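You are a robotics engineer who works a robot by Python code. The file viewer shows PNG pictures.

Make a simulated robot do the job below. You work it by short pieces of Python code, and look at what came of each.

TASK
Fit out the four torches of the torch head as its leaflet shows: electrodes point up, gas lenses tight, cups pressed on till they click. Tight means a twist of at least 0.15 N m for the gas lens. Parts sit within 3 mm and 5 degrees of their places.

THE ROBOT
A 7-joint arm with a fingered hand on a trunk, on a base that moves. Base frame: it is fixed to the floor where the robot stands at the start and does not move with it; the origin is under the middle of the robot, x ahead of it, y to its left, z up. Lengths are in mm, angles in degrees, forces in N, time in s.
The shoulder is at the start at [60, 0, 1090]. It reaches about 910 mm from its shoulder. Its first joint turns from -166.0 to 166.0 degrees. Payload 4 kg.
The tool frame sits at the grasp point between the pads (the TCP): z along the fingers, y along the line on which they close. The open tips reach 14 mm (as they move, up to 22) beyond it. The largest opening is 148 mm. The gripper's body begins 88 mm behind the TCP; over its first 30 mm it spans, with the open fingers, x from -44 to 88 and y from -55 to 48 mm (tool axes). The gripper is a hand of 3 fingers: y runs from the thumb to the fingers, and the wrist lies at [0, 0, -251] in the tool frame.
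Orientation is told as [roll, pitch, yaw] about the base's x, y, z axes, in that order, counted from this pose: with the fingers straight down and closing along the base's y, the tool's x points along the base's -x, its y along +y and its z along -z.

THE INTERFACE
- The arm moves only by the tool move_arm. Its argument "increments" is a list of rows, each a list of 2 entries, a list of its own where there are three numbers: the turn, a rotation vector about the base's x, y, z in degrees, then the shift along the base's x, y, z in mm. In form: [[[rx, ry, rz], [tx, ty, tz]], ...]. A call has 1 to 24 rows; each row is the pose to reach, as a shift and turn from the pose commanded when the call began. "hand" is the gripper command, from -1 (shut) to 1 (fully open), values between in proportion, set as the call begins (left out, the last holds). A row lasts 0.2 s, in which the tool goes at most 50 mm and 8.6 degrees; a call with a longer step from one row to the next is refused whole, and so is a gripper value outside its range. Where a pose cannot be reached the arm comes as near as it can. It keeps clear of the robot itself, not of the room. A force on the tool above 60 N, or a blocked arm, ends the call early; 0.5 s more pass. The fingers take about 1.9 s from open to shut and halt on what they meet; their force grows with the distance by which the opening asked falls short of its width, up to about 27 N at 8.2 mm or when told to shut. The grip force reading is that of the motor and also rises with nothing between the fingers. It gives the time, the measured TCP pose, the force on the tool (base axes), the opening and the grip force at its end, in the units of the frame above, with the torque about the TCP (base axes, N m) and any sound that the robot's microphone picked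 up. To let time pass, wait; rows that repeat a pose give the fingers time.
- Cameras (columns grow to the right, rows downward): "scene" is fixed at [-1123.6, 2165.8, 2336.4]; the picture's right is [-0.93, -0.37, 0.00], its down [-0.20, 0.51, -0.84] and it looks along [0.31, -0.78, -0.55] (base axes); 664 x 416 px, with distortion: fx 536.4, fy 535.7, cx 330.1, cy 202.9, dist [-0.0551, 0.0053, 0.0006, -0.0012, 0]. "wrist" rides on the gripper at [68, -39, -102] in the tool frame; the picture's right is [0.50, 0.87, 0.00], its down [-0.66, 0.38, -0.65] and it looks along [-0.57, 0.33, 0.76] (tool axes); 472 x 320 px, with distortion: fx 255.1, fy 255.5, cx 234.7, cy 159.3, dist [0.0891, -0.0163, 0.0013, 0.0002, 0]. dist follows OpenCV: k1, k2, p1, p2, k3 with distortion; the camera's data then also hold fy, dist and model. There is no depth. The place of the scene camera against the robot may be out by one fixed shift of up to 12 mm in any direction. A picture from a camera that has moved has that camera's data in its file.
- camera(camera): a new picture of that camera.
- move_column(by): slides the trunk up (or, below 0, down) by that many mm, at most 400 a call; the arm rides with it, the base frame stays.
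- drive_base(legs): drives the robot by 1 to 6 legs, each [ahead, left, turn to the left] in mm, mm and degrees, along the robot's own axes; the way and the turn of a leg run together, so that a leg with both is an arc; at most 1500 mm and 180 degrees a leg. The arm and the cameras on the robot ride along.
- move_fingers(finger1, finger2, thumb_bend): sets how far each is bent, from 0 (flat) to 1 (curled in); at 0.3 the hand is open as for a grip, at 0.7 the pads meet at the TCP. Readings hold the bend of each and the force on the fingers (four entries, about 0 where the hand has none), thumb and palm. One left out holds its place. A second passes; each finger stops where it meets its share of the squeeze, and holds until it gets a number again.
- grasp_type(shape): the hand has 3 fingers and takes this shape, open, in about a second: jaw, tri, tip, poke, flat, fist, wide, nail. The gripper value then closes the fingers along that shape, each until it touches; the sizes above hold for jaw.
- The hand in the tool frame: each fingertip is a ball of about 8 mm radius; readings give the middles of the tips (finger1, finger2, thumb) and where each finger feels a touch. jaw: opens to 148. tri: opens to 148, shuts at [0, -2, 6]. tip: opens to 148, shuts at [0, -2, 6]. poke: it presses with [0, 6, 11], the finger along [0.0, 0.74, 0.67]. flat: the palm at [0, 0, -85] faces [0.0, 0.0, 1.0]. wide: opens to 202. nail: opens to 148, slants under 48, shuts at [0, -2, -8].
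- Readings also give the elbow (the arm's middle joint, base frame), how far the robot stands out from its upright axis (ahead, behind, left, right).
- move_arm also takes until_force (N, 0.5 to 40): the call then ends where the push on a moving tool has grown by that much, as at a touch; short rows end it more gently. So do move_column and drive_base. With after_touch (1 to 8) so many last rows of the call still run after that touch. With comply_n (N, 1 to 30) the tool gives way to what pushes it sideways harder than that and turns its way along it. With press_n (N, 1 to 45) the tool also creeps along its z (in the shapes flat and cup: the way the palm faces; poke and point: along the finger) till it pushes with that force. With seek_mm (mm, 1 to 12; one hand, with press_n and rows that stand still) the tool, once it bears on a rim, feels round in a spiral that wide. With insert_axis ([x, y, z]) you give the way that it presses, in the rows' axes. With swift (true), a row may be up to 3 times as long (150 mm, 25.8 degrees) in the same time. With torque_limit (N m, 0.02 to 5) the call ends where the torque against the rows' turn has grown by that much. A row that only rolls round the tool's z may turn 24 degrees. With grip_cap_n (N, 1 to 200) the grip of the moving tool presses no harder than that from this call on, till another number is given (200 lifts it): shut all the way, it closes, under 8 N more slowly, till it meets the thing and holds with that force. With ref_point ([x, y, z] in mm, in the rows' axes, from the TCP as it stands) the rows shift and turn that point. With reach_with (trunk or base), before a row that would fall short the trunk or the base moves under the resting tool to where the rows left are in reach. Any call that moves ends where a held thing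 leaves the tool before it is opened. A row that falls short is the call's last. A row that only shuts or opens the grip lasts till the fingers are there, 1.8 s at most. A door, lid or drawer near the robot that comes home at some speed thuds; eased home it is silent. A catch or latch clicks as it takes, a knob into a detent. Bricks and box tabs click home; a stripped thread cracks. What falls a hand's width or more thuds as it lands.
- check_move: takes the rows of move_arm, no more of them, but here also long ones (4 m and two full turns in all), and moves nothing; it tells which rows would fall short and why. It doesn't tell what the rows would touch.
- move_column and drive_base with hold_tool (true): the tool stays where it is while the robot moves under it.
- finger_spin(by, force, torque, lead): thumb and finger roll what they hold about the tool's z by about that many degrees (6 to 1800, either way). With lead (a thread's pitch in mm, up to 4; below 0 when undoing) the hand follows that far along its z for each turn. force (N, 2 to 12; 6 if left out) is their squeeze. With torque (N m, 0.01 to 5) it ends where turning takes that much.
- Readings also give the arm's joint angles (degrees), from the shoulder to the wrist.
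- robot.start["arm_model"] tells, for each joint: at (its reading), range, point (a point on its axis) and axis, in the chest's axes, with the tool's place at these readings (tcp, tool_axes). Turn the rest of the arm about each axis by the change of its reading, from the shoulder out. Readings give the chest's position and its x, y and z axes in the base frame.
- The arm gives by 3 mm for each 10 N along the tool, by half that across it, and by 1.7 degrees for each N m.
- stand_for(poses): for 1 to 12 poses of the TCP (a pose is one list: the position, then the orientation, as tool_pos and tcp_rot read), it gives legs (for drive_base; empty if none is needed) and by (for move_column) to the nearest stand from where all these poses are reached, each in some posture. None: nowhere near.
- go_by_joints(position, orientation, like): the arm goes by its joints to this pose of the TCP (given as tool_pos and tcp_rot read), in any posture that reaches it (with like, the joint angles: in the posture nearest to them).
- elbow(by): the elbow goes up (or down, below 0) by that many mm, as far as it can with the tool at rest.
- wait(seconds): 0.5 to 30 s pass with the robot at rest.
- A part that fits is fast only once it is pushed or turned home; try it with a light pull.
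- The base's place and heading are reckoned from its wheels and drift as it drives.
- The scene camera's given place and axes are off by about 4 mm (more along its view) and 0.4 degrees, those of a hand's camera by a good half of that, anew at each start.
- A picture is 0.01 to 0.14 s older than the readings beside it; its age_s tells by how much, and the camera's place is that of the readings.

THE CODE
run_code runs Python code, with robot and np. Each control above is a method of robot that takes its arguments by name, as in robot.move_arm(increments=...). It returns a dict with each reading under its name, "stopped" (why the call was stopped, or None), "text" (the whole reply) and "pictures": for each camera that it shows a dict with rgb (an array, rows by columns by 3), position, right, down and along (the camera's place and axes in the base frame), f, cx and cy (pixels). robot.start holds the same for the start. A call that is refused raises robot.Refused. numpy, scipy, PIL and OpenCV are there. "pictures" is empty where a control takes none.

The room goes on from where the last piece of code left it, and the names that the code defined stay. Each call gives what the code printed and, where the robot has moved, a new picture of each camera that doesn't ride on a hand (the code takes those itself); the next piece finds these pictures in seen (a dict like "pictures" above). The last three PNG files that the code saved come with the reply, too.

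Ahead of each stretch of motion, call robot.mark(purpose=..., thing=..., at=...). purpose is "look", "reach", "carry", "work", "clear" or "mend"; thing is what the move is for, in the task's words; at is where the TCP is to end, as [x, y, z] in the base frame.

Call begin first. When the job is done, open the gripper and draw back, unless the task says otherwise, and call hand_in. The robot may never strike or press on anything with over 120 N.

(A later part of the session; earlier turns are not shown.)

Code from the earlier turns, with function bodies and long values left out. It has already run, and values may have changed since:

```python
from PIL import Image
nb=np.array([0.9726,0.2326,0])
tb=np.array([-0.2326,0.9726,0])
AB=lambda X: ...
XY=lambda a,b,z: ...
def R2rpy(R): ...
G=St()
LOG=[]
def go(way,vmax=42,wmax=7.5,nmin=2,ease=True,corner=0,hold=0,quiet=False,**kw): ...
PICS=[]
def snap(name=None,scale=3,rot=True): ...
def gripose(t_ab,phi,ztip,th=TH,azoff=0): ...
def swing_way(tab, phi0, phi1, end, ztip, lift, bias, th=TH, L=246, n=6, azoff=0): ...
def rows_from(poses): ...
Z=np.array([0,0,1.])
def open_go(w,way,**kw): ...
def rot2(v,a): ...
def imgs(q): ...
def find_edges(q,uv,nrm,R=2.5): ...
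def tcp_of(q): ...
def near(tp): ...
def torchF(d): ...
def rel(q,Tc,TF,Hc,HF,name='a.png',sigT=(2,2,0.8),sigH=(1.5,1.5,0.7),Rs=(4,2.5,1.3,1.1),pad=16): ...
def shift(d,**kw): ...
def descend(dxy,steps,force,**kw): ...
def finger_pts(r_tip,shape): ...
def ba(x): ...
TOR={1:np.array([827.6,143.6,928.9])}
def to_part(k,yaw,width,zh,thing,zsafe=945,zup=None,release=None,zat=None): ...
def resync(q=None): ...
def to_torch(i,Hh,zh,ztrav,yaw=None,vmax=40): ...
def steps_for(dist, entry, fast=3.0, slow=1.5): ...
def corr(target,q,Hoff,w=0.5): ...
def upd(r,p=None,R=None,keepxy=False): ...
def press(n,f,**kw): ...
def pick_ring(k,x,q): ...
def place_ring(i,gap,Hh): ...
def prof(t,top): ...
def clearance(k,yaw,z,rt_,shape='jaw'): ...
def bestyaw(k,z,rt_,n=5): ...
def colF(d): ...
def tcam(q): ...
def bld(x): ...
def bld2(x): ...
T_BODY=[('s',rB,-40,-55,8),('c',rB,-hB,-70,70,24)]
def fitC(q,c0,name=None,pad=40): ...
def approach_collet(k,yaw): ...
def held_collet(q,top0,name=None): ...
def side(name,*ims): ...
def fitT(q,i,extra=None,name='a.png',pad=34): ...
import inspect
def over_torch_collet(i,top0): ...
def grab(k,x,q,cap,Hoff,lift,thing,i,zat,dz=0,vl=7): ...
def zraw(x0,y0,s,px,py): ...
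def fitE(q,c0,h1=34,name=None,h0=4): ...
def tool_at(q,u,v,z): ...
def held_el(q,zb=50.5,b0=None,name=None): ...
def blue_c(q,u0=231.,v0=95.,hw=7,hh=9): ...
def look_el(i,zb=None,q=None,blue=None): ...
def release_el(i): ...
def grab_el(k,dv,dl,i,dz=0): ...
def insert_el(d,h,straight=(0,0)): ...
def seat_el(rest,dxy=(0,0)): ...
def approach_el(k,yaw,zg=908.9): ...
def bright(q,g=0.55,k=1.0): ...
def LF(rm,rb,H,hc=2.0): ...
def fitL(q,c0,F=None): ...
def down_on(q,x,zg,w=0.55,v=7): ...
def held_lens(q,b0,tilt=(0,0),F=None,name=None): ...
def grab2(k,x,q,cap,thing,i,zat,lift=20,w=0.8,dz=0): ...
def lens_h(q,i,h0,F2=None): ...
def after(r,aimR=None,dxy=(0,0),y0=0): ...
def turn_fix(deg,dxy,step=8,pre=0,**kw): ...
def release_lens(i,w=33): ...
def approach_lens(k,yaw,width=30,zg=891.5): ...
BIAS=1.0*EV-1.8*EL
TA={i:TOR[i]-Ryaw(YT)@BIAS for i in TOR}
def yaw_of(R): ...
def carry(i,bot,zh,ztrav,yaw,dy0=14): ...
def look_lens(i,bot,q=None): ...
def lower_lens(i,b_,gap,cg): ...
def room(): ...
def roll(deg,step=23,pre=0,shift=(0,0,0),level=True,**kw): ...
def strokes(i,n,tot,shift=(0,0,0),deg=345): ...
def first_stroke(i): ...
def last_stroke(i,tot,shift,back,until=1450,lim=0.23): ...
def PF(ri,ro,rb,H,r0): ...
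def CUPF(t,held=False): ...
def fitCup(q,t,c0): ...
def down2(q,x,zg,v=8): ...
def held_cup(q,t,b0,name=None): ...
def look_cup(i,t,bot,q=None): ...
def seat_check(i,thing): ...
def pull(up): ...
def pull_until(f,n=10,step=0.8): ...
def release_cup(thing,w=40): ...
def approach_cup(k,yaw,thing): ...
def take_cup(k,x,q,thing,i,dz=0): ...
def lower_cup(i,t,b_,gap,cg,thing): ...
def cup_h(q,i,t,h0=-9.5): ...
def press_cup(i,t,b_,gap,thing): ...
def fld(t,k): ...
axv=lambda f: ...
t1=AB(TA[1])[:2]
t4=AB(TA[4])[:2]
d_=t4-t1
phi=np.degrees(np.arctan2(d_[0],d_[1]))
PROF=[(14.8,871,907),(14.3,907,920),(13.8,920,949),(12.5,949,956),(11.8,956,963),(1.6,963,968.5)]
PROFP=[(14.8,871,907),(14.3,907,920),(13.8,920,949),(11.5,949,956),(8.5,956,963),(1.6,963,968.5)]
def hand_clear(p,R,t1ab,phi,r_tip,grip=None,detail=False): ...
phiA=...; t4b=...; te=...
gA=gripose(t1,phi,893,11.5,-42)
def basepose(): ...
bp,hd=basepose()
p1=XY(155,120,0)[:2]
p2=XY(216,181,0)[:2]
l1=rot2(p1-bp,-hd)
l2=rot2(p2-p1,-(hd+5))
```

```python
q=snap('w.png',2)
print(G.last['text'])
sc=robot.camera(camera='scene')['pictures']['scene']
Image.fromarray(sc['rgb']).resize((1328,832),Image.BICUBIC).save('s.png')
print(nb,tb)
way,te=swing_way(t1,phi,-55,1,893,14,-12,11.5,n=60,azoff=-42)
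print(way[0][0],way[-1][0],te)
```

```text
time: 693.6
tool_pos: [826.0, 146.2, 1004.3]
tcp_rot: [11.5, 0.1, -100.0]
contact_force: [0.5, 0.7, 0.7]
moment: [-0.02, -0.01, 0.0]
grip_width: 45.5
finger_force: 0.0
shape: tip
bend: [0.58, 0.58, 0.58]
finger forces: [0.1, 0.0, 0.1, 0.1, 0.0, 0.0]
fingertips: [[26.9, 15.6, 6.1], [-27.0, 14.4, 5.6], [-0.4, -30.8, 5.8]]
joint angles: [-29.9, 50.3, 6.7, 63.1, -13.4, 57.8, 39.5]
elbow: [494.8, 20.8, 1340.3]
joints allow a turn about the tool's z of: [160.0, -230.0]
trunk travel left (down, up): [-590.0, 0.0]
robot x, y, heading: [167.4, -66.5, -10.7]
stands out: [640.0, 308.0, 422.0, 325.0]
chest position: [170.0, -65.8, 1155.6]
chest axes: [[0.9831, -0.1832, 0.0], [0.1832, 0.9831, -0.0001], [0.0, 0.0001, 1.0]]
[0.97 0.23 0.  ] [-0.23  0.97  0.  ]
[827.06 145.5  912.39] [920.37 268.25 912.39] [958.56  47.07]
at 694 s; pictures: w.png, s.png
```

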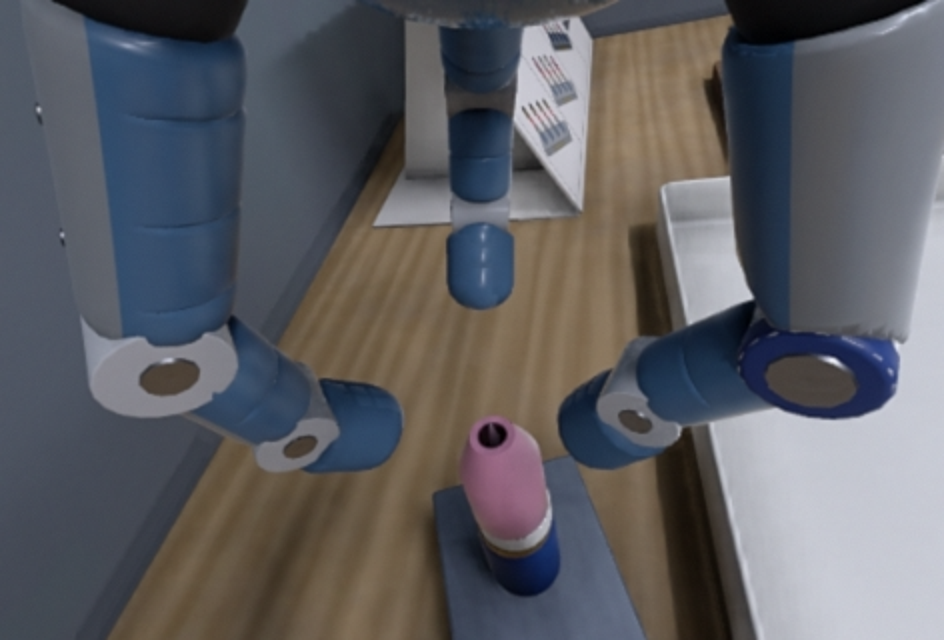

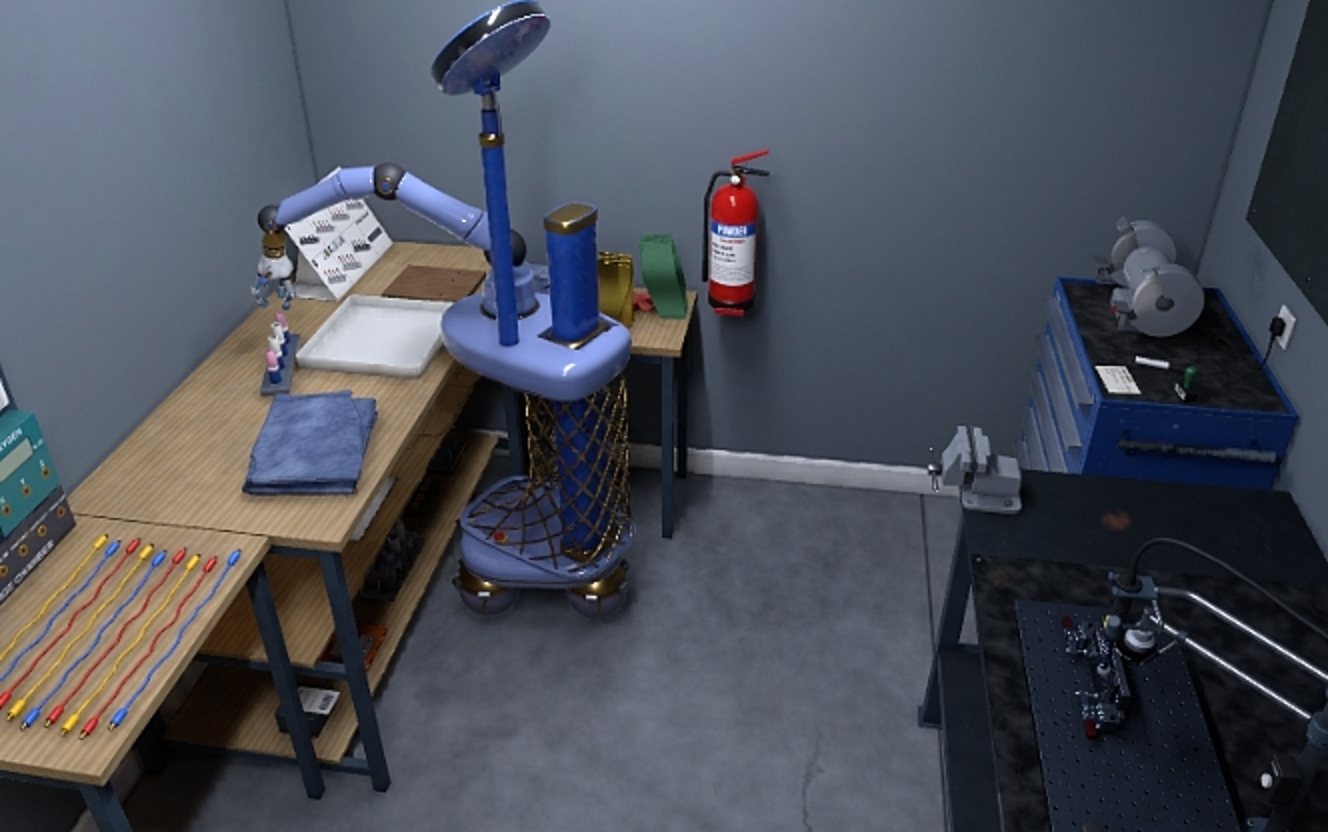

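```python
robot.mark(purpose='reach',thing='torch head',at=[827,145,898])
r=robot.drive_base(legs=[[float(l1[0]),float(l1[1]),0],[float(l2[0]),float(l2[1]),10]],hold_tool=True); upd(r); print(r['text'])
bp,hd=basepose(); print(AB(np.r_[bp,0]),hd)
q=snap('w.png',2)
```

```text
time: 700.8
tool_pos: [823.7, 154.7, 1004.1]
tcp_rot: [11.2, 0.2, -99.2]
contact_force: [0.5, 0.8, -0.4]
moment: [0.0, -0.02, 0.0]
grip_width: 45.5
finger_force: 0.1
shape: tip
bend: [0.58, 0.58, 0.58]
finger forces: [0.0, 0.0, 0.1, 0.0, 0.0, 0.0]
fingertips: [[26.9, 15.6, 6.1], [-27.0, 14.4, 5.6], [-0.4, -30.8, 5.8]]
joint angles: [10.1, 42.3, 6.1, 77.9, -6.1, 48.8, 7.0]
elbow: [479.4, 181.9, 1379.8]
trunk travel left (down, up): [-591.0, -1.0]
robot x, y, heading: [171.6, 221.2, -0.1]
stands out: [700.0, 325.0, 328.0, 325.0]
chest position: [168.0, 222.8, 1155.2]
chest axes: [[1.0, 0.0007, 0.0], [-0.0007, 1.0, -0.0002], [0.0, 0.0002, 1.0]]
[215.22 177.62   0.  ] 0.04010703910834209
at 701 s; pictures: scene, w.png
```

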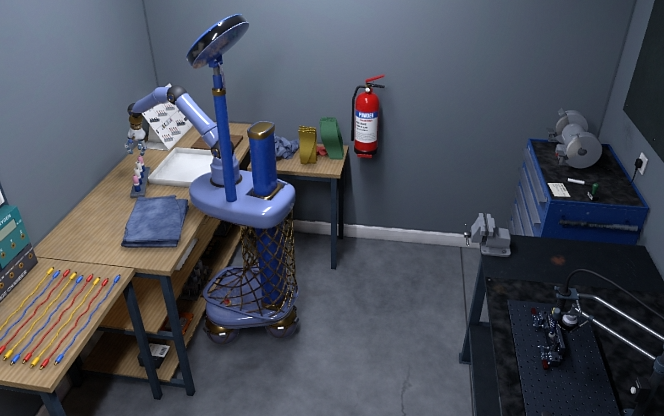

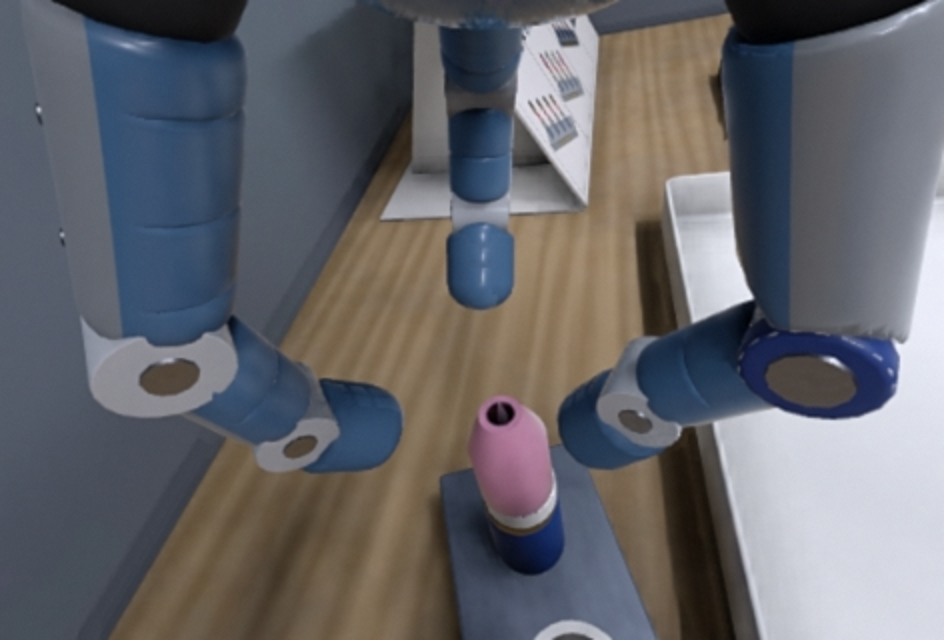

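```python
q0,q1=PICS[-2],PICS[-1]
print(TOR)
x0=fitT(q0,1,extra=[],name='a.png'); x1=fitT(q1,1,extra=[],name='b.png')
print(x0-q0['tR']@BIAS if 'BIAS' in globals() else None, x1-q1['tR']@BIAS, q0['tR']@BIAS)
print(x1-x0)
print(T_BODY)
```

```text
{1: array([827.46, 143.45, 929.15]), 2: array([789.71, 204.32, 929.18]), 3: array([751.7 , 265.43, 929.23]), 4: array([713.11, 327.37, 929.11])}
torch [826.74 145.13 929.67] 0.24
torch [825.44 145.38 929.59] 0.19
[828.07 146.69 929.89] [826.74 146.96 929.8 ] [-1.33 -1.56 -0.21]
[-1.3   0.25 -0.08]
[('s', np.float64(14.701572827229635), -40, -55, 8), ('c', np.float64(14.701572827229635), np.float64(-57.31188346641532), -70, 70, 24)]
at 701 s; pictures: a.png, b.png
```

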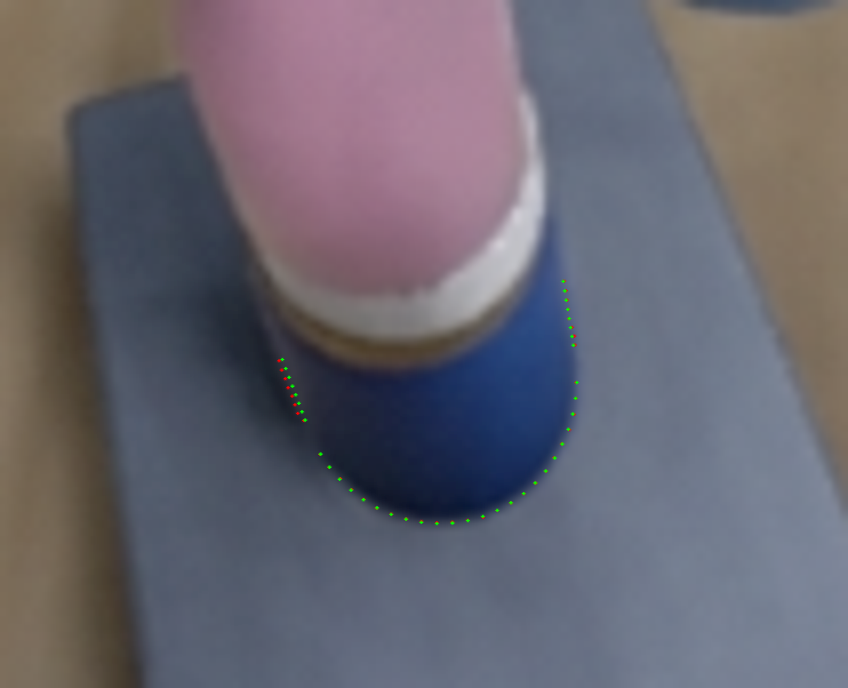

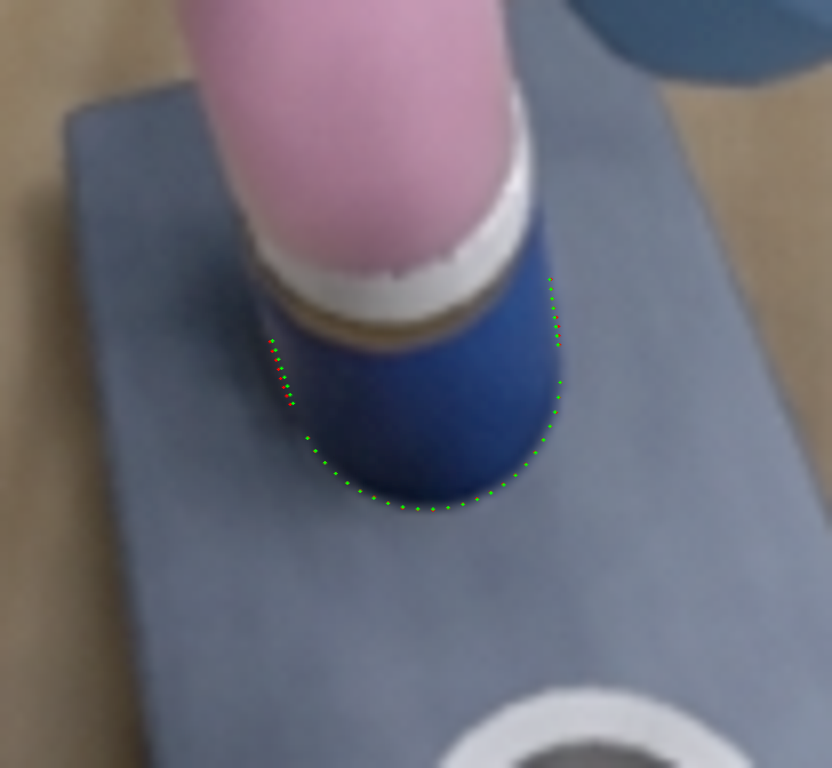

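```python
t1=AB(np.array([826.8,146.2,0]))[:2]
gA=gripose(t1,phi,893,11.5,-42); print(t1,gA[0])
for dz in (95,80,65,50,35,20,10,0):
    print(dz,hand_clear(gA[0]+Z*dz,gA[1],t1,phi,31,grip=None))
print(hand_clear(gA[0],gA[1],t1,phi,22.7,grip=1))
way,te=swing_way(t1,phi,-55,1,893,14,-12,11.5,n=60,azoff=-42)
for i in range(0,61,10):
    f=phi+(-55-phi)*i/60; tt=AB(way[i][0]+5.5*way[i][1][:,2])[:2]
    print(i,way[i][0],round(f,1),hand_clear(way[i][0]-Z*14,way[i][1],tt,f,22.7,grip=1))
poses=[(gA[0]+Z*90,gA[1]),gA]+[way[i] for i in (0,11,23,35,47,56,60)]+[(way[-1][0]-Z*20,way[-1][1]),(way[-1][0]+Z*40,way[-1][1]),(way[-1][0]+Z*85,way[-1][1])]
rr=robot.check_move(increments=rows_from(poses)); print(rr['text'])
print(PROF,PROFP)
```

```text
[838.15 -50.12] [825.76 146.4  898.39]
95 {1: (19.0, 110.6), 2: (38.7, 101.0), 3: (99.0, 102.9), 4: (99.0, 141.9)}
80 {1: (11.9, 95.9), 2: (34.7, 86.3), 3: (96.9, 88.7), 4: (99.0, 132.0)}
65 {1: (7.1, 81.2), 2: (32.3, 71.6), 3: (91.7, 74.8), 4: (99.0, 123.1)}
50 {1: (7.0, 66.5), 2: (30.3, 56.9), 3: (88.2, 61.5), 4: (99.0, 115.5)}
35 {1: (6.5, 51.8), 2: (29.0, 42.2), 3: (86.0, 49.1), 4: (99.0, 109.4)}
20 {1: (6.0, 37.1), 2: (28.9, 27.5), 3: (84.7, 38.6), 4: (99.0, 105.1)}
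10 {1: (6.0, 27.3), 2: (28.6, 17.7), 3: (84.7, 33.5), 4: (99.0, 103.3)}
0 {1: (6.0, 17.5), 2: (28.4, 7.9), 3: (84.7, 30.9), 4: (99.0, 101.9)}
{1: (2.9, 17.5), 2: (27.9, 7.9), 3: (85.9, 30.9), 4: (99.0, 101.9)}
0 [825.76 146.4  912.39] -18.4 {1: (2.9, 17.5), 2: (27.9, 7.9), 3: (85.9, 30.9), 4: (99.0, 101.9)}
10 [846.49 162.31 912.39] -24.5 {1: (2.9, 17.5), 2: (27.9, 7.9), 3: (85.9, 30.9), 4: (99.0, 101.9)}
20 [865.41 180.33 912.39] -30.6 {1: (2.9, 17.5), 2: (27.9, 7.9), 3: (85.9, 30.9), 4: (99.0, 101.9)}
30 [882.3  200.26 912.39] -36.7 {1: (2.9, 17.5), 2: (27.9, 7.9), 3: (85.9, 30.9), 4: (99.0, 101.9)}
40 [896.98 221.87 912.39] -42.8 {1: (2.9, 17.5), 2: (27.9, 7.9), 3: (85.9, 30.9), 4: (99.0, 101.9)}
50 [909.28 244.92 912.39] -48.9 {1: (2.9, 17.5), 2: (27.9, 7.9), 3: (85.9, 30.9), 4: (99.0, 101.9)}
60 [919.07 269.15 912.39] -55.0 {1: (2.9, 17.5), 2: (27.9, 7.9), 3: (85.9, 30.9), 4: (99.0, 101.9)}
every row is in reach
fingertips at the last pose, as now bent (base frame): [[923.0, 300.0, 995.0], [947.0, 252.0, 995.0], [894.0, 256.0, 986.0]]
[(14.8, 871, 907), (14.3, 907, 920), (13.8, 920, 949), (12.5, 949, 956), (11.8, 956, 963), (1.6, 963, 968.5)] [(14.8, 871, 907), (14.3, 907, 920), (13.8, 920, 949), (11.5, 949, 956), (8.5, 956, 963), (1.6, 963, 968.5)]
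at 701 s; pictures: scene
```

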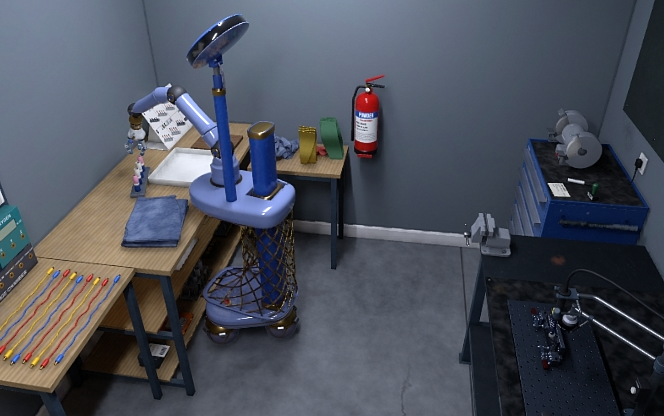

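```python
import re
for i,t in enumerate(LOG[:60]):
    d={l.split(':')[0]:l.split(':',1)[1].strip() for l in t.split('\n') if ':' in l}
    try:
        print(i,d.get('time'),d.get('tool_pos'),d.get('tcp_rot'),d.get('contact_force'),d.get('moment'),d.get('grip_width'),d.get('finger_force'),d.get('stopped'),d.get('shape'))
    except Exception as e: print(e)
```

```text
0 3.1 [771.2, -260.7, 1036.9] [2.2, -35.0, -26.6] [0.1, -0.2, 0.0] [-0.01, 0.04, 0.01] 147.7 0.0 None jaw
1 5.0 [807.9, -61.3, 1036.1] [2.2, -35.2, -27.0] [-0.3, -0.2, 0.1] [-0.02, -0.01, 0.03] 147.7 0.1 None jaw
2 7.9 [796.5, 397.9, 969.6] [34.8, -0.3, -85.0] [0.2, 0.2, 0.4] [-0.01, 0.01, 0.0] 147.7 0.0 None jaw
3 9.2 [796.6, 397.7, 969.5] [34.9, -0.3, -84.9] [0.1, -0.4, 0.1] [0.0, 0.03, 0.01] 67.6 0.0 None fingers
4 10.4 [853.9, 406.6, 904.5] [35.0, -0.3, -85.4] [-0.3, -0.7, -0.2] [0.03, 0.04, 0.02] 64.5 0.1 None fingers
5 12.2 [865.1, 408.8, 881.3] [35.1, -0.1, -85.5] [0.7, -0.8, 0.0] [0.0, 0.02, -0.03] 64.4 0.1 None fingers
6 13.4 [865.9, 410.2, 881.1] [35.2, -0.1, -85.4] [4.3, 0.9, 0.2] [0.07, 0.08, 0.01] 49.2 5.0 None fingers
7 13.9 [866.2, 409.5, 881.6] [35.2, 0.0, -85.4] [5.3, 0.6, -0.4] [0.08, 0.02, 0.03] 49.8 6.4 None fingers
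8 14.7 [865.9, 409.0, 881.6] [35.1, -0.3, -85.8] [5.1, 0.9, 0.3] [-0.1, 0.05, -0.19] 50.2 7.5 None fingers
9 16.2 [863.6, 409.9, 886.0] [34.7, -0.2, -85.7] [4.6, 0.1, -5.4] [-0.06, 0.16, -0.19] 49.4 7.0 None fingers
10 18.2 [856.6, 398.0, 885.9] [35.3, -0.3, -83.9] [-5.1, 5.9, 1.1] [0.0, -0.09, 0.37] 49.4 4.9 None fingers
11 19.1 [854.7, 400.7, 886.5] [35.3, 0.0, -83.1] [-3.8, 4.3, 1.7] [0.07, -0.05, 0.37] 42.1 2.9 None fingers
12 21.0 [790.4, 296.9, 933.1] [14.0, -0.6, -85.8] [-0.3, 0.2, 0.9] [-0.03, 0.05, 0.0] 73.9 0.0 None jaw
13 22.3 [790.3, 296.5, 996.8] [13.9, -0.6, -85.9] [-0.4, -0.2, -0.8] [0.04, -0.06, 0.01] 73.9 0.1 None jaw
14 23.9 [898.8, 310.8, 998.1] [13.9, -0.6, -85.9] [-0.1, 0.0, -0.2] [0.0, 0.0, -0.01] 73.9 0.0 None jaw
15 25.4 [904.1, 306.2, 895.8] [13.0, -0.2, -85.6] [0.8, -0.3, -0.6] [-0.01, 0.02, 0.03] 56.0 0.0 None jaw
16 27.3 [903.5, 306.4, 896.8] [12.9, 0.2, -85.6] [1.5, -0.5, -0.6] [0.0, 0.04, 0.02] 27.4 19.2 None jaw
17 29.1 [903.2, 307.0, 897.3] [12.4, 0.1, -85.7] [1.8, -2.5, -20.1] [-0.08, 0.06, -0.02] 26.6 27.0 None jaw
18 30.9 [890.6, 306.7, 907.9] [12.8, 0.0, -85.6] [1.9, -0.7, -23.7] [-0.14, 0.11, -0.01] 26.2 26.9 None jaw
19 33.0 [817.2, 280.2, 923.0] [14.5, 0.5, -102.3] [1.6, 0.0, 1.6] [0.04, -0.04, -0.02] 12.4 27.3 None jaw
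20 36.0 [829.5, 302.4, 943.8] [-0.3, 0.1, -72.0] [0.8, 0.2, 0.9] [0.02, 0.0, -0.04] 41.9 0.1 None jaw
21 38.5 [833.6, 302.7, 897.4] [-0.3, 0.1, -72.0] [1.2, -0.5, 0.3] [0.01, 0.0, 0.03] 41.9 0.1 None jaw
22 40.2 [833.5, 302.2, 897.0] [-0.3, 0.0, -72.0] [-0.7, -1.7, -0.4] [-0.08, -0.01, -0.01] 23.8 19.0 None jaw
23 42.3 [832.0, 292.4, 899.0] [0.2, 0.5, -71.9] [5.6, 18.5, -7.2] [0.22, -0.05, -0.04] 23.2 26.8 None jaw
24 43.9 [830.1, 287.8, 903.0] [-0.1, 0.1, -71.9] [6.3, 13.8, -15.0] [0.03, -0.04, 0.02] 23.3 27.5 None jaw
25 45.2 [830.8, 289.8, 902.0] [-0.3, -0.6, -72.0] [-5.5, -21.2, 4.5] [0.07, 0.04, 0.3] 24.5 27.6 None jaw
26 48.0 [831.2, 289.4, 901.9] [-0.1, -0.3, -71.3] [0.6, 1.8, 1.3] [0.06, -0.03, 0.01] 44.7 0.2 None jaw
27 50.1 [830.9, 308.7, 891.7] [12.4, 0.1, -102.5] [-1.0, -2.8, 9.8] [0.0, 0.3, 0.08] 43.7 0.1 None jaw
28 51.6 [831.2, 309.5, 892.2] [12.5, 0.1, -102.3] [3.2, -4.0, 13.3] [-0.03, 0.26, 0.07] 43.4 0.0 None jaw
29 52.9 [832.3, 298.3, 901.2] [12.6, 0.1, -101.8] [0.3, -0.8, 0.0] [-0.03, 0.03, -0.01] 44.0 0.1 None jaw
30 55.6 [829.9, 300.6, 894.4] [12.0, -0.3, -101.2] [0.1, -1.9, 0.3] [0.01, 0.02, 0.05] 24.5 18.7 None jaw
31 59.8 [934.5, 294.8, 897.1] [12.0, -0.1, -77.0] [-0.6, -3.2, -15.0] [0.01, 0.12, 0.08] 22.6 27.2 None jaw
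32 60.6 [934.3, 294.8, 896.7] [12.1, -0.1, -77.0] [-0.7, -2.9, -8.7] [0.02, 0.09, 0.07] 22.6 27.2 None jaw
33 63.6 [933.1, 293.0, 901.2] [12.4, 0.1, -76.9] [0.8, -0.6, -0.5] [-0.01, -0.01, -0.04] 45.5 0.2 None jaw
34 66.3 [880.6, 510.3, 951.9] [13.5, -0.2, -74.2] [0.4, -0.2, 0.2] [-0.02, -0.03, 0.02] 45.5 0.0 None jaw
35 67.7 [887.5, 508.5, 894.2] [14.0, -0.1, -73.8] [-0.3, 0.3, 3.0] [0.01, 0.08, -0.02] 45.7 0.1 None jaw
36 69.3 [888.2, 507.7, 894.0] [13.9, -0.2, -73.6] [-1.3, -1.1, 0.4] [-0.01, 0.06, 0.11] 26.2 26.7 None jaw
37 72.1 [795.5, 463.4, 910.3] [13.6, 0.3, -50.0] [-2.0, 2.2, -21.9] [0.0, 0.16, 0.09] 25.3 26.5 None jaw
38 75.1 [720.7, 355.6, 896.9] [13.9, -0.2, -19.2] [-6.5, 2.1, -7.2] [-0.11, 0.06, 0.0] 24.9 27.6 None jaw
39 79.7 [913.1, 270.9, 954.1] [8.6, -0.2, -76.1] [0.1, 0.1, -0.4] [0.0, -0.04, 0.01] 47.0 0.1 None jaw
40 81.0 [917.8, 269.4, 893.2] [8.7, -0.2, -76.1] [-0.4, -0.5, 0.2] [0.01, -0.01, 0.03] 47.0 0.0 None jaw
41 82.7 [917.8, 269.0, 893.0] [8.7, -0.2, -76.1] [-0.3, -1.2, -0.3] [0.03, 0.07, 0.03] 26.3 22.8 None jaw
42 87.1 [827.4, 149.0, 894.0] [8.8, 0.0, -111.2] [0.6, -3.3, -4.5] [0.04, 0.1, 0.07] 24.5 26.8 None jaw
43 91.6 [790.7, 133.7, 1030.6] [-0.2, 0.1, -79.7] [0.0, 0.0, -0.4] [0.0, -0.03, 0.05] 46.2 0.1 None jaw
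44 94.5 [766.2, -263.7, 1028.5] [-0.2, 0.0, -89.6] [0.9, 0.5, -0.9] [0.01, -0.01, 0.0] 46.2 0.1 None jaw
45 97.3 [611.8, -251.5, 1004.5] [0.2, 0.2, -106.0] [0.4, -0.6, 0.0] [-0.03, 0.01, -0.01] 133.1 0.1 None jaw
46 98.2 [611.7, -251.5, 1004.6] [0.2, 0.2, -106.0] [0.5, -0.2, -0.1] [0.01, 0.0, 0.01] 148.1 0.0 None nail
47 100.3 [618.0, -254.7, 904.2] [0.2, 0.2, -106.0] [0.0, -0.3, 0.4] [-0.01, 0.0, 0.01] 46.5 0.0 None nail
48 100.8 [618.0, -254.7, 904.4] [0.2, 0.2, -106.0] [-0.4, 0.6, 0.1] [0.0, -0.04, 0.0] 38.1 0.1 None nail
49 102.0 [617.8, -258.8, 874.4] [0.2, 0.2, -106.0] [0.1, -0.1, -0.1] [0.02, 0.02, 0.01] 39.3 0.1 None nail
50 103.2 [616.9, -258.1, 870.3] [0.2, 0.2, -106.0] [0.0, -0.3, -0.7] [0.0, -0.01, -0.03] 39.3 0.0 None nail
51 104.9 [616.9, -256.5, 869.7] [0.2, 0.1, -106.0] [-0.4, -0.5, 4.2] [-0.03, -0.01, 0.02] 38.0 0.2 None nail
52 105.8 [617.0, -256.1, 869.7] [0.2, 0.2, -106.0] [-0.1, -0.2, 2.0] [-0.01, -0.02, 0.02] 24.1 3.7 None nail
53 107.1 [617.4, -257.0, 896.0] [0.2, 0.2, -106.0] [0.3, 0.3, 0.0] [-0.02, 0.06, -0.02] 23.6 5.2 None nail
54 110.8 [826.2, 150.8, 964.0] [-0.3, 0.1, -58.6] [0.5, 0.4, 0.2] [-0.02, 0.0, -0.02] 23.9 5.1 None nail
55 112.1 [829.1, 144.0, 934.1] [-0.2, 0.1, -58.6] [0.0, -0.4, -0.6] [0.03, -0.04, 0.0] 23.9 4.7 None nail
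56 114.7 [831.5, 144.5, 911.0] [-0.2, 0.1, -58.6] [-1.6, 0.9, -0.1] [-0.01, -0.05, 0.01] 23.9 5.1 None nail
57 115.8 [830.8, 144.6, 912.0] [-0.2, 0.1, -58.6] [0.7, 0.2, 0.2] [0.01, 0.03, 0.02] 24.0 4.8 None nail
58 116.7 [830.8, 144.7, 912.1] [-0.2, 0.1, -58.6] [-0.3, 0.1, 0.2] [0.01, 0.01, 0.03] 142.3 0.0 None tip
59 120.5 [658.3, -390.3, 913.6] [0.0, -0.1, -45.2] [0.4, -0.3, 0.1] [0.0, 0.01, 0.04] 37.8 0.1 None tip
at 701 s; pictures: none, as the robot has not moved
```

```python
r=go([(gA[0]+Z*90,gA[1]),(gA[0]+Z*22,gA[1])],vmax=16,corner=0)
q=snap('w.png',2)
print(G.p,G.mp)
TOR[1]=np.array([826.8,146.2,929.2])+q['tR']@BIAS
x=fitT(q,1,extra=[],name='a.png'); print(x-q['tR']@BIAS)
```

```text
{'time': 702.5, 'stopped': None, 'tool_pos': [827.3, 146.0, 920.8], 'tcp_rot': [11.4, -0.4, -100.1], 'contact_force': [0.2, -0.7, 1.4], 'moment': [0.02, -0.01, -0.01], 'grip_width': 45.5, 'finger_force': 0.0}
    joints allow a turn about the tool's z of: [200.0, -210.0]
[825.76 146.4  920.39] [827.3 146.  920.8]
torch [826.15 144.47 929.6 ] 0.4
[827.48 146.03 929.8 ]
at 702 s; pictures: scene, w.png, a.png
```

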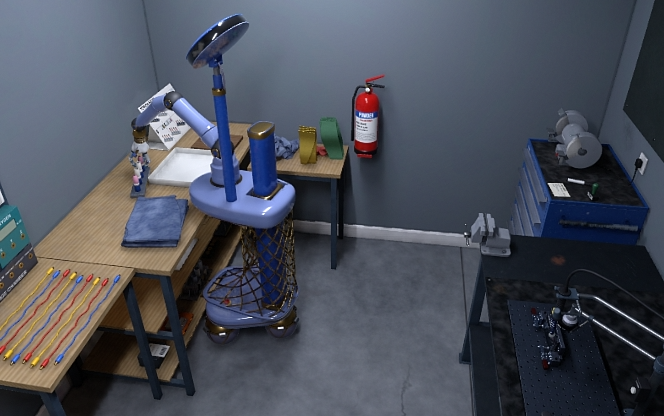

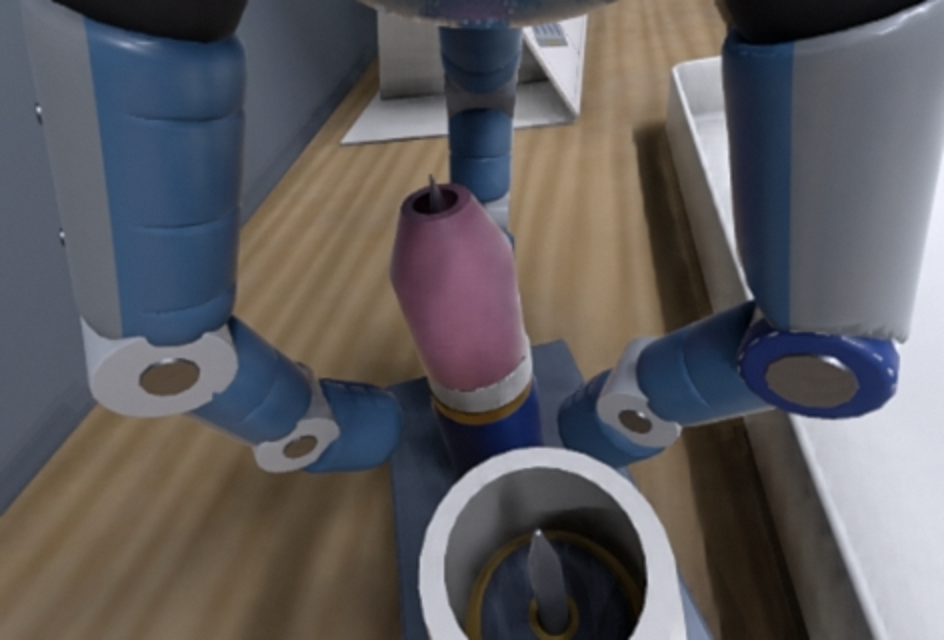

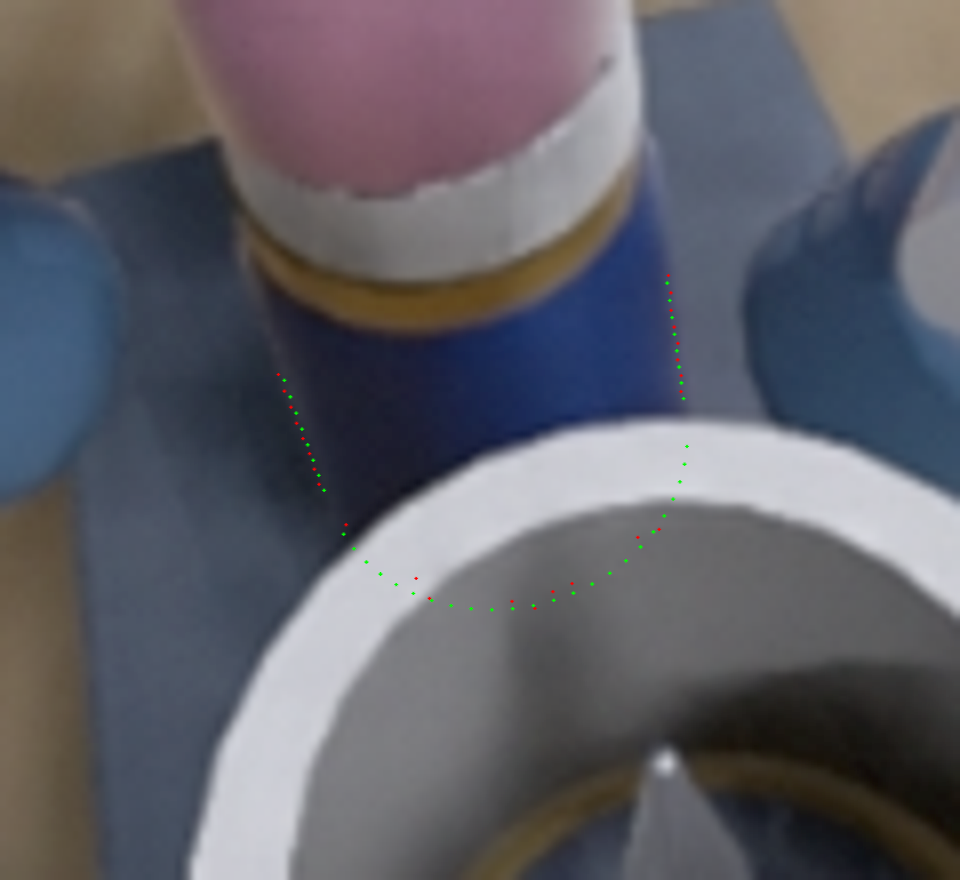

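```python
r=descend([0,0],[5,5,5,4,3],3.0)
q=snap('w.png',2)
if not r['stopped']:
    r=robot.move_arm(increments=[[[0,0,0],[0,0,0]]]*2,hand=-1,grip_cap_n=200); upd(r,G.p,G.R); print(r['text'])
    q=snap('w2.png',2)
```

```text
{'time': 703.9, 'stopped': None, 'tool_pos': [827.9, 147.1, 897.0], 'tcp_rot': [11.4, -0.4, -100.1], 'contact_force': [0.0, -0.5, -0.5], 'moment': [0.02, -0.03, -0.01], 'grip_width': 45.5, 'finger_force': 0.0}
    joints allow a turn about the tool's z of: [200.0, -210.0]
time: 705.9
tool_pos: [827.8, 147.0, 896.5]
tcp_rot: [11.2, -0.3, -100.3]
contact_force: [-0.3, -0.1, -0.5]
mean force: [-0.13, -0.15, 0.09]
moment: [0.03, 0.07, 0.01]
grip_width: 26.6
finger_force: 19.0
shape: tip
bend: [0.65, 0.63, 0.63]
finger forces: [15.0, 16.7, 0.0, 0.1, 16.7, 0.0]
fingertips: [[16.2, 9.7, 5.2], [-17.5, 10.2, 5.2], [-0.2, -19.1, 5.9]]
touch: [[12.3, 7.6, 5.1], [-14.1, 8.2, 4.3], [0.2, -13.7, 5.4]]
joint angles: [9.4, 52.5, 4.2, 79.4, -7.0, 37.0, 8.2]
elbow: [511.6, 175.4, 1331.4]
joints allow a turn about the tool's z of: [200.0, -210.0]
trunk travel left (down, up): [-591.0, -1.0]
robot x, y, heading: [171.6, 221.1, -0.1]
stands out: [699.0, 325.0, 327.0, 325.0]
chest position: [168.2, 222.4, 1155.2]
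chest axes: [[1.0, 0.0005, -0.0004], [-0.0005, 1.0, 0.0], [0.0004, 0.0, 1.0]]
at 706 s; pictures: scene, w.png, w2.png
```

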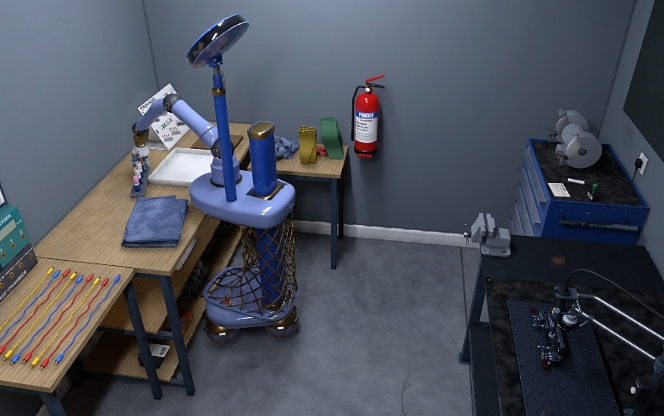

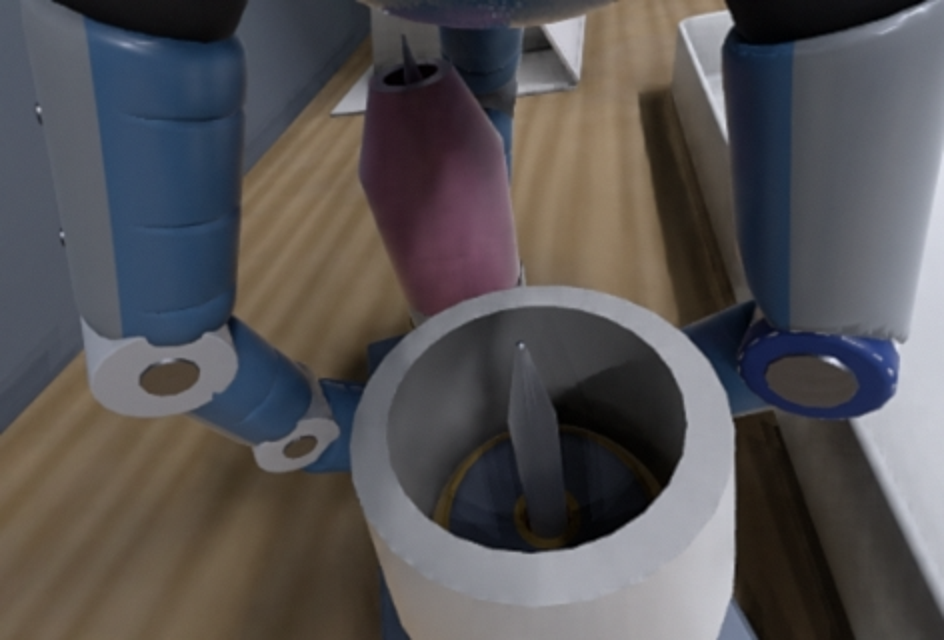

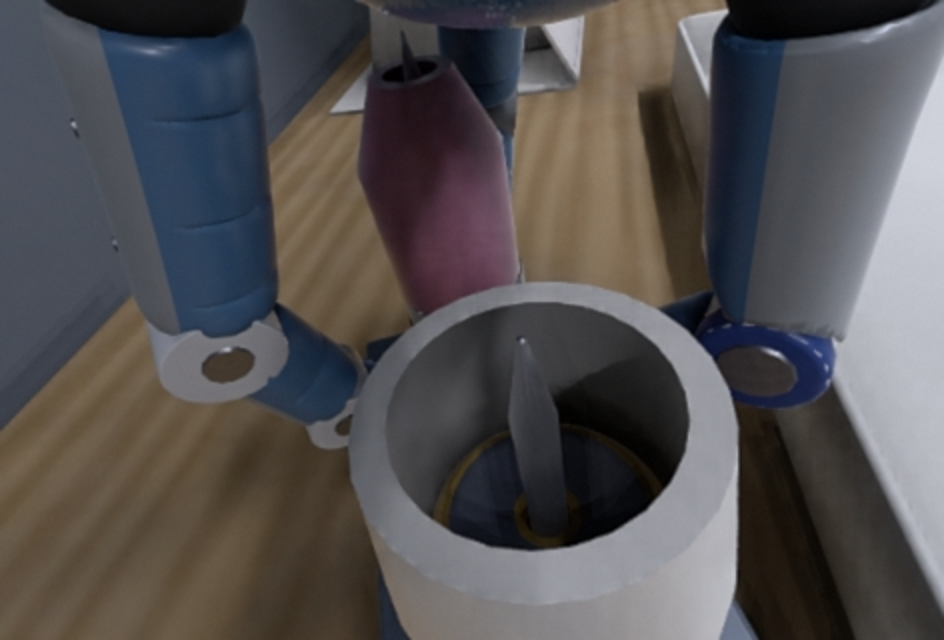

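```python
way,te=swing_way(t1,phi,-55,1,893,14,-12,11.5,n=60,azoff=-42)
poses=[(way[0][0]-Z*14*(1-f),way[0][1]) for f in (0.3,0.6,0.85,1.0)]+[way[i] for i in (2,6,11,17,23,29,35,41,47,52,56,59,60)]+[(way[-1][0]-Z*19*f,way[-1][1]) for f in (0.2,0.5,0.8,1.0)]
robot.mark(purpose='carry',thing='torch head',at=[float(round(v)) for v in poses[-1][0]])
r=robot.move_arm(increments=rows_from(poses)); upd(r,*poses[-1]); print(r['text'])
q=snap('w.png',2); print(te,G.p)
```

```text
time: 710.3
tool_pos: [922.8, 269.5, 899.4]
tcp_rot: [11.6, -0.1, -63.8]
contact_force: [7.5, -2.5, -15.3]
moment: [-0.03, 0.13, 0.03]
grip_width: 22.6
finger_force: 26.4
shape: tip
bend: [0.65, 0.63, 0.63]
finger forces: [23.0, 26.1, 0.0, 0.1, 22.0, 0.1]
fingertips: [[15.9, 9.5, 6.9], [-18.2, 9.6, 6.0], [-0.2, -19.1, 5.9]]
touch: [[11.9, 7.2, 4.4], [-14.1, 8.1, 6.2], [-0.4, -14.0, 6.4]]
joint angles: [2.5, 72.7, 15.1, 38.0, -11.2, 59.5, -20.7]
elbow: [562.7, 214.5, 1221.7]
joints allow a turn about the tool's z of: [210.0, -160.0]
trunk travel left (down, up): [-591.0, -1.0]
robot x, y, heading: [171.7, 221.0, -0.1]
stands out: [805.0, 325.0, 327.0, 325.0]
chest position: [170.3, 219.7, 1155.5]
chest axes: [[1.0, 0.0003, -0.0021], [-0.0003, 1.0, 0.0001], [0.0021, -0.0001, 1.0]]
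[957.51  48.24] [919.07 269.15 893.39]
at 710 s; pictures: scene, w.png
```

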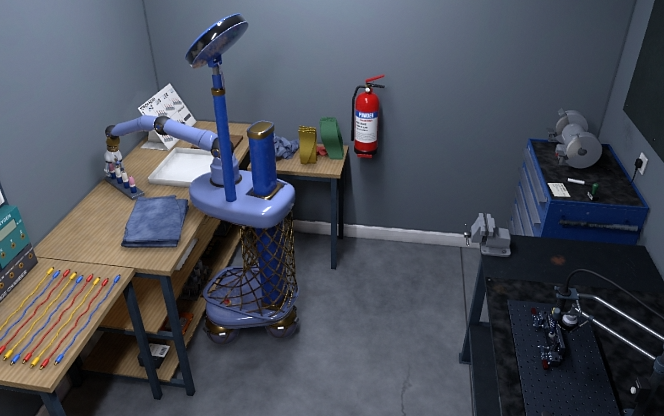

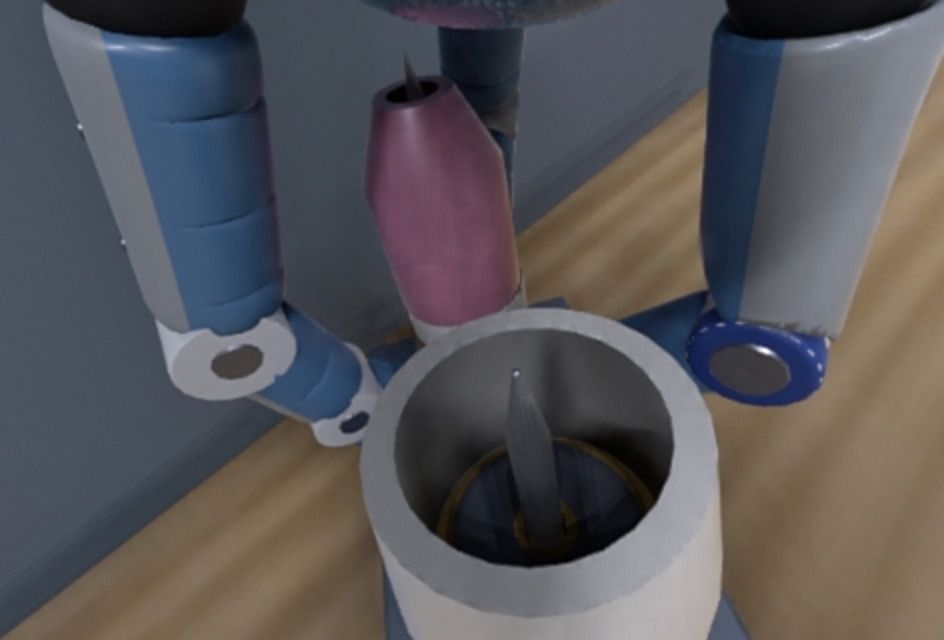

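```python
tA=AB(G.mp+5.5*G.mR[:,2])[:2]; print('torch1',tA)
for rt in (22.7,31,34):
    F=finger_pts(rt,'jaw'); X=G.mp+F[:,:3]@G.mR.T; print(rt,(X@nb+F[:,3]).max())
# scene check of head direction
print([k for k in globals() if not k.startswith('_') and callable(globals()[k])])
```

```text
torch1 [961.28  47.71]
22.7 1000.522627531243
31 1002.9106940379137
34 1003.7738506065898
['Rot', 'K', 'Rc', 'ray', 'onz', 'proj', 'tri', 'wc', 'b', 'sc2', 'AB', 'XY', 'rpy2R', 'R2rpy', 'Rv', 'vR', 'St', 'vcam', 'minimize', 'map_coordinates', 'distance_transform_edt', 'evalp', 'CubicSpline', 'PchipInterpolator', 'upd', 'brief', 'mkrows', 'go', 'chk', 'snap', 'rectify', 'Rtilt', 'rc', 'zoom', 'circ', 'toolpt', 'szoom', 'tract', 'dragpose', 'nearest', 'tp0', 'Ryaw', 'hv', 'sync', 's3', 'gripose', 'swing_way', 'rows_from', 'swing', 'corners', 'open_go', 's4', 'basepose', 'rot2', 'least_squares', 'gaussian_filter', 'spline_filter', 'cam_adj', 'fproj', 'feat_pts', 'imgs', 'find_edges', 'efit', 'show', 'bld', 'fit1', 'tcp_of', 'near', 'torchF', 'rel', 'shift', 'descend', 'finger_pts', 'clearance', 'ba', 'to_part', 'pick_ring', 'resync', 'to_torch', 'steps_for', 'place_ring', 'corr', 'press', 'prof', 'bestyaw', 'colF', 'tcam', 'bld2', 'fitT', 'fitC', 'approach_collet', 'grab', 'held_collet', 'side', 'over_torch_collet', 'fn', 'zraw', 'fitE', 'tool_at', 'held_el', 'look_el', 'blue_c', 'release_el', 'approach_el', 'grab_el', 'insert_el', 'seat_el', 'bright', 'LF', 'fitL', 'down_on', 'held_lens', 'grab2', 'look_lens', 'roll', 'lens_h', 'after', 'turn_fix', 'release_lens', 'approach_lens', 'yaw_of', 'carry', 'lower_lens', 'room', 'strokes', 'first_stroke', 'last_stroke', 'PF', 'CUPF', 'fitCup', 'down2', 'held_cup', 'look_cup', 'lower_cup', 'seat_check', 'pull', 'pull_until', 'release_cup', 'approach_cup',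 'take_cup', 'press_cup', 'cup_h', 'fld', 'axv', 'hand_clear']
at 710 s; pictures: none, as the robot has not moved
```

```python
phiA=-55.0
t4b=tA+216*axv(phiA); print(t4b)
for th in (12,14,16):
  for az in (16,20,24,28):
    gB=gripose(t4b,phiA,892,th,az)
    w2,te2=swing_way(t4b,phiA,-2,-1,892,14,-12,th,n=60,azoff=az)
    c0=hand_clear(gB[0],gB[1],tA,phiA,31,grip=None); c1=hand_clear(gB[0],gB[1],tA,phiA,22.7,grip=4)
    poses=[(G.p+Z*100,G.R),(gB[0]+Z*100,gB[1]),gB]+[w2[i] for i in (0,15,30,45,53,60)]+[(w2[-1][0]-Z*20,w2[-1][1]),(w2[-1][0]+Z*40,w2[-1][1]),(w2[-1][0]+Z*90,w2[-1][1])]
    rr=robot.check_move(increments=rows_from(poses))
    print(th,az,c0[3],c0[4],c1[4],rr['text'][:160].replace('\n',' | '))
print(te2,te2-108*axv(-2),w2[-1][0])
```

```text
[784.34 171.6 ]
12 16 (15.0, 28.2) (5.9, 16.7) (3.2, 16.7) every row is in reach | fingertips at the last pose, as now bent (base frame): [[881.0, 523.0, 998.0], [898.0, 493.0, 998.0], [865.0, 494.0, 993.0]]
12 20 (17.9, 26.3) (5.9, 16.7) (3.2, 16.7) every row is in reach | fingertips at the last pose, as now bent (base frame): [[879.0, 522.0, 998.0], [899.0, 495.0, 998.0], [865.0, 493.0, 993.0]]
12 24 (20.7, 24.2) (5.9, 16.7) (3.2, 16.7) every row is in reach | fingertips at the last pose, as now bent (base frame): [[878.0, 522.0, 998.0], [900.0, 496.0, 998.0], [866.0, 492.0, 993.0]]
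12 28 (23.5, 21.8) (5.9, 16.7) (3.2, 16.7) would fall short: row 12 (row 12: the arm is stretched; short by 11.0 mm and 0.0 degrees; no clear posture reaches the last pose from here; it does with the bas
14 16 (13.3, 28.1) (5.7, 17.3) (2.9, 17.3) every row is in reach | fingertips at the last pose, as now bent (base frame): [[881.0, 522.0, 998.0], [898.0, 493.0, 998.0], [865.0, 494.0, 992.0]]
14 20 (15.9, 26.2) (5.7, 17.3) (2.9, 17.3) every row is in reach | fingertips at the last pose, as now bent (base frame): [[879.0, 522.0, 998.0], [899.0, 495.0, 998.0], [865.0, 493.0, 992.0]]
14 24 (18.5, 24.0) (5.7, 17.3) (2.9, 17.3) every row is in reach | fingertips at the last pose, as now bent (base frame): [[878.0, 522.0, 998.0], [900.0, 496.0, 998.0], [866.0, 492.0, 992.0]]
14 28 (21.2, 21.6) (5.7, 17.3) (2.9, 17.3) every row is in reach | fingertips at the last pose, as now bent (base frame): [[877.0, 522.0, 998.0], [900.0, 497.0, 998.0], [867.0, 491.0, 992.0]]
16 16 (11.7, 28.1) (5.4, 18.0) (2.7, 18.0) every row is in reach | fingertips at the last pose, as now bent (base frame): [[881.0, 522.0, 999.0], [898.0, 493.0, 999.0], [865.0, 494.0, 992.0]]
16 20 (14.0, 26.2) (5.4, 18.0) (2.7, 18.0) every row is in reach | fingertips at the last pose, as now bent (base frame): [[879.0, 522.0, 999.0], [899.0, 495.0, 999.0], [866.0, 493.0, 992.0]]
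16 24 (16.4, 23.9) (5.4, 18.0) (2.7, 18.0) every row is in reach | fingertips at the last pose, as now bent (base frame): [[878.0, 522.0, 999.0], [899.0, 496.0, 999.0], [866.0, 492.0, 992.0]]
16 28 (19.0, 21.4) (5.4, 18.0) (2.7, 18.0) every row is in reach | fingertips at the last pose, as now bent (base frame): [[877.0, 522.0, 999.0], [900.0, 497.0, 999.0], [867.0, 491.0, 992.0]]
[972.16 285.76] [975.93 177.83] [877.96 503.01 911.29]
at 710 s; pictures: scene
```

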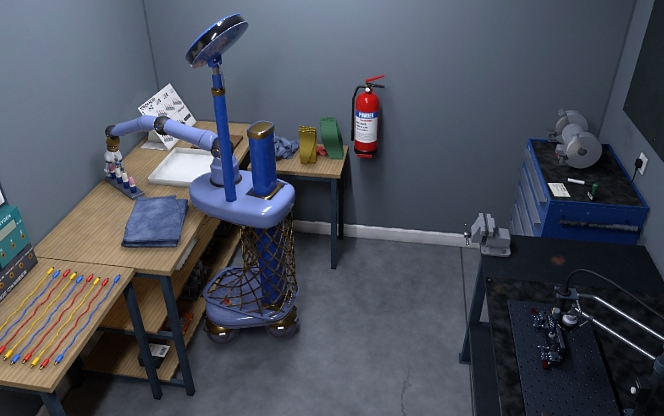

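```python
gB=gripose(t4b,phiA,892,15,17)
robot.mark(purpose='clear',thing='torch head',at=[921,269,1002])
r=open_go(46,[(np.array([920.6,269.3,902.0]),G.R),(np.array([920.6,269.3,1003.0]),G.R)],vmax=22)
robot.mark(purpose='reach',thing='torch head',at=[float(round(v)) for v in gB[0]])
r=go([(np.r_[gB[0][:2],1001.0],gB[1])],vmax=36)
q=snap('w.png',2)
TOR[4]=XY(*t4b,929.2)+q['tR']@BIAS
print(TOR[4],G.p,G.mp)
```

```text
{'time': 714.3, 'stopped': None, 'tool_pos': [922.7, 269.4, 1004.5], 'tcp_rot': [11.6, 0.0, -63.8], 'contact_force': [-0.1, 0.1, -0.6], 'moment': [-0.01, 0.02, -0.03], 'grip_width': 45.8, 'finger_force': 0.1}
    joints allow a turn about the tool's z of: [200.0, -160.0]
{'time': 716.8, 'stopped': None, 'tool_pos': [724.5, 346.9, 1001.5], 'tcp_rot': [15.4, -0.1, -4.8], 'contact_force': [0.2, 0.5, 0.1], 'moment': [-0.01, 0.01, 0.01], 'grip_width': 45.8, 'finger_force': 0.0}
    joints allow a turn about the tool's z of: [280.0, -140.0]
[724.61 348.17 928.92] [ 722.83  347.92 1001.  ] [ 724.5  346.9 1001.5]
at 717 s; pictures: scene, w.png
```

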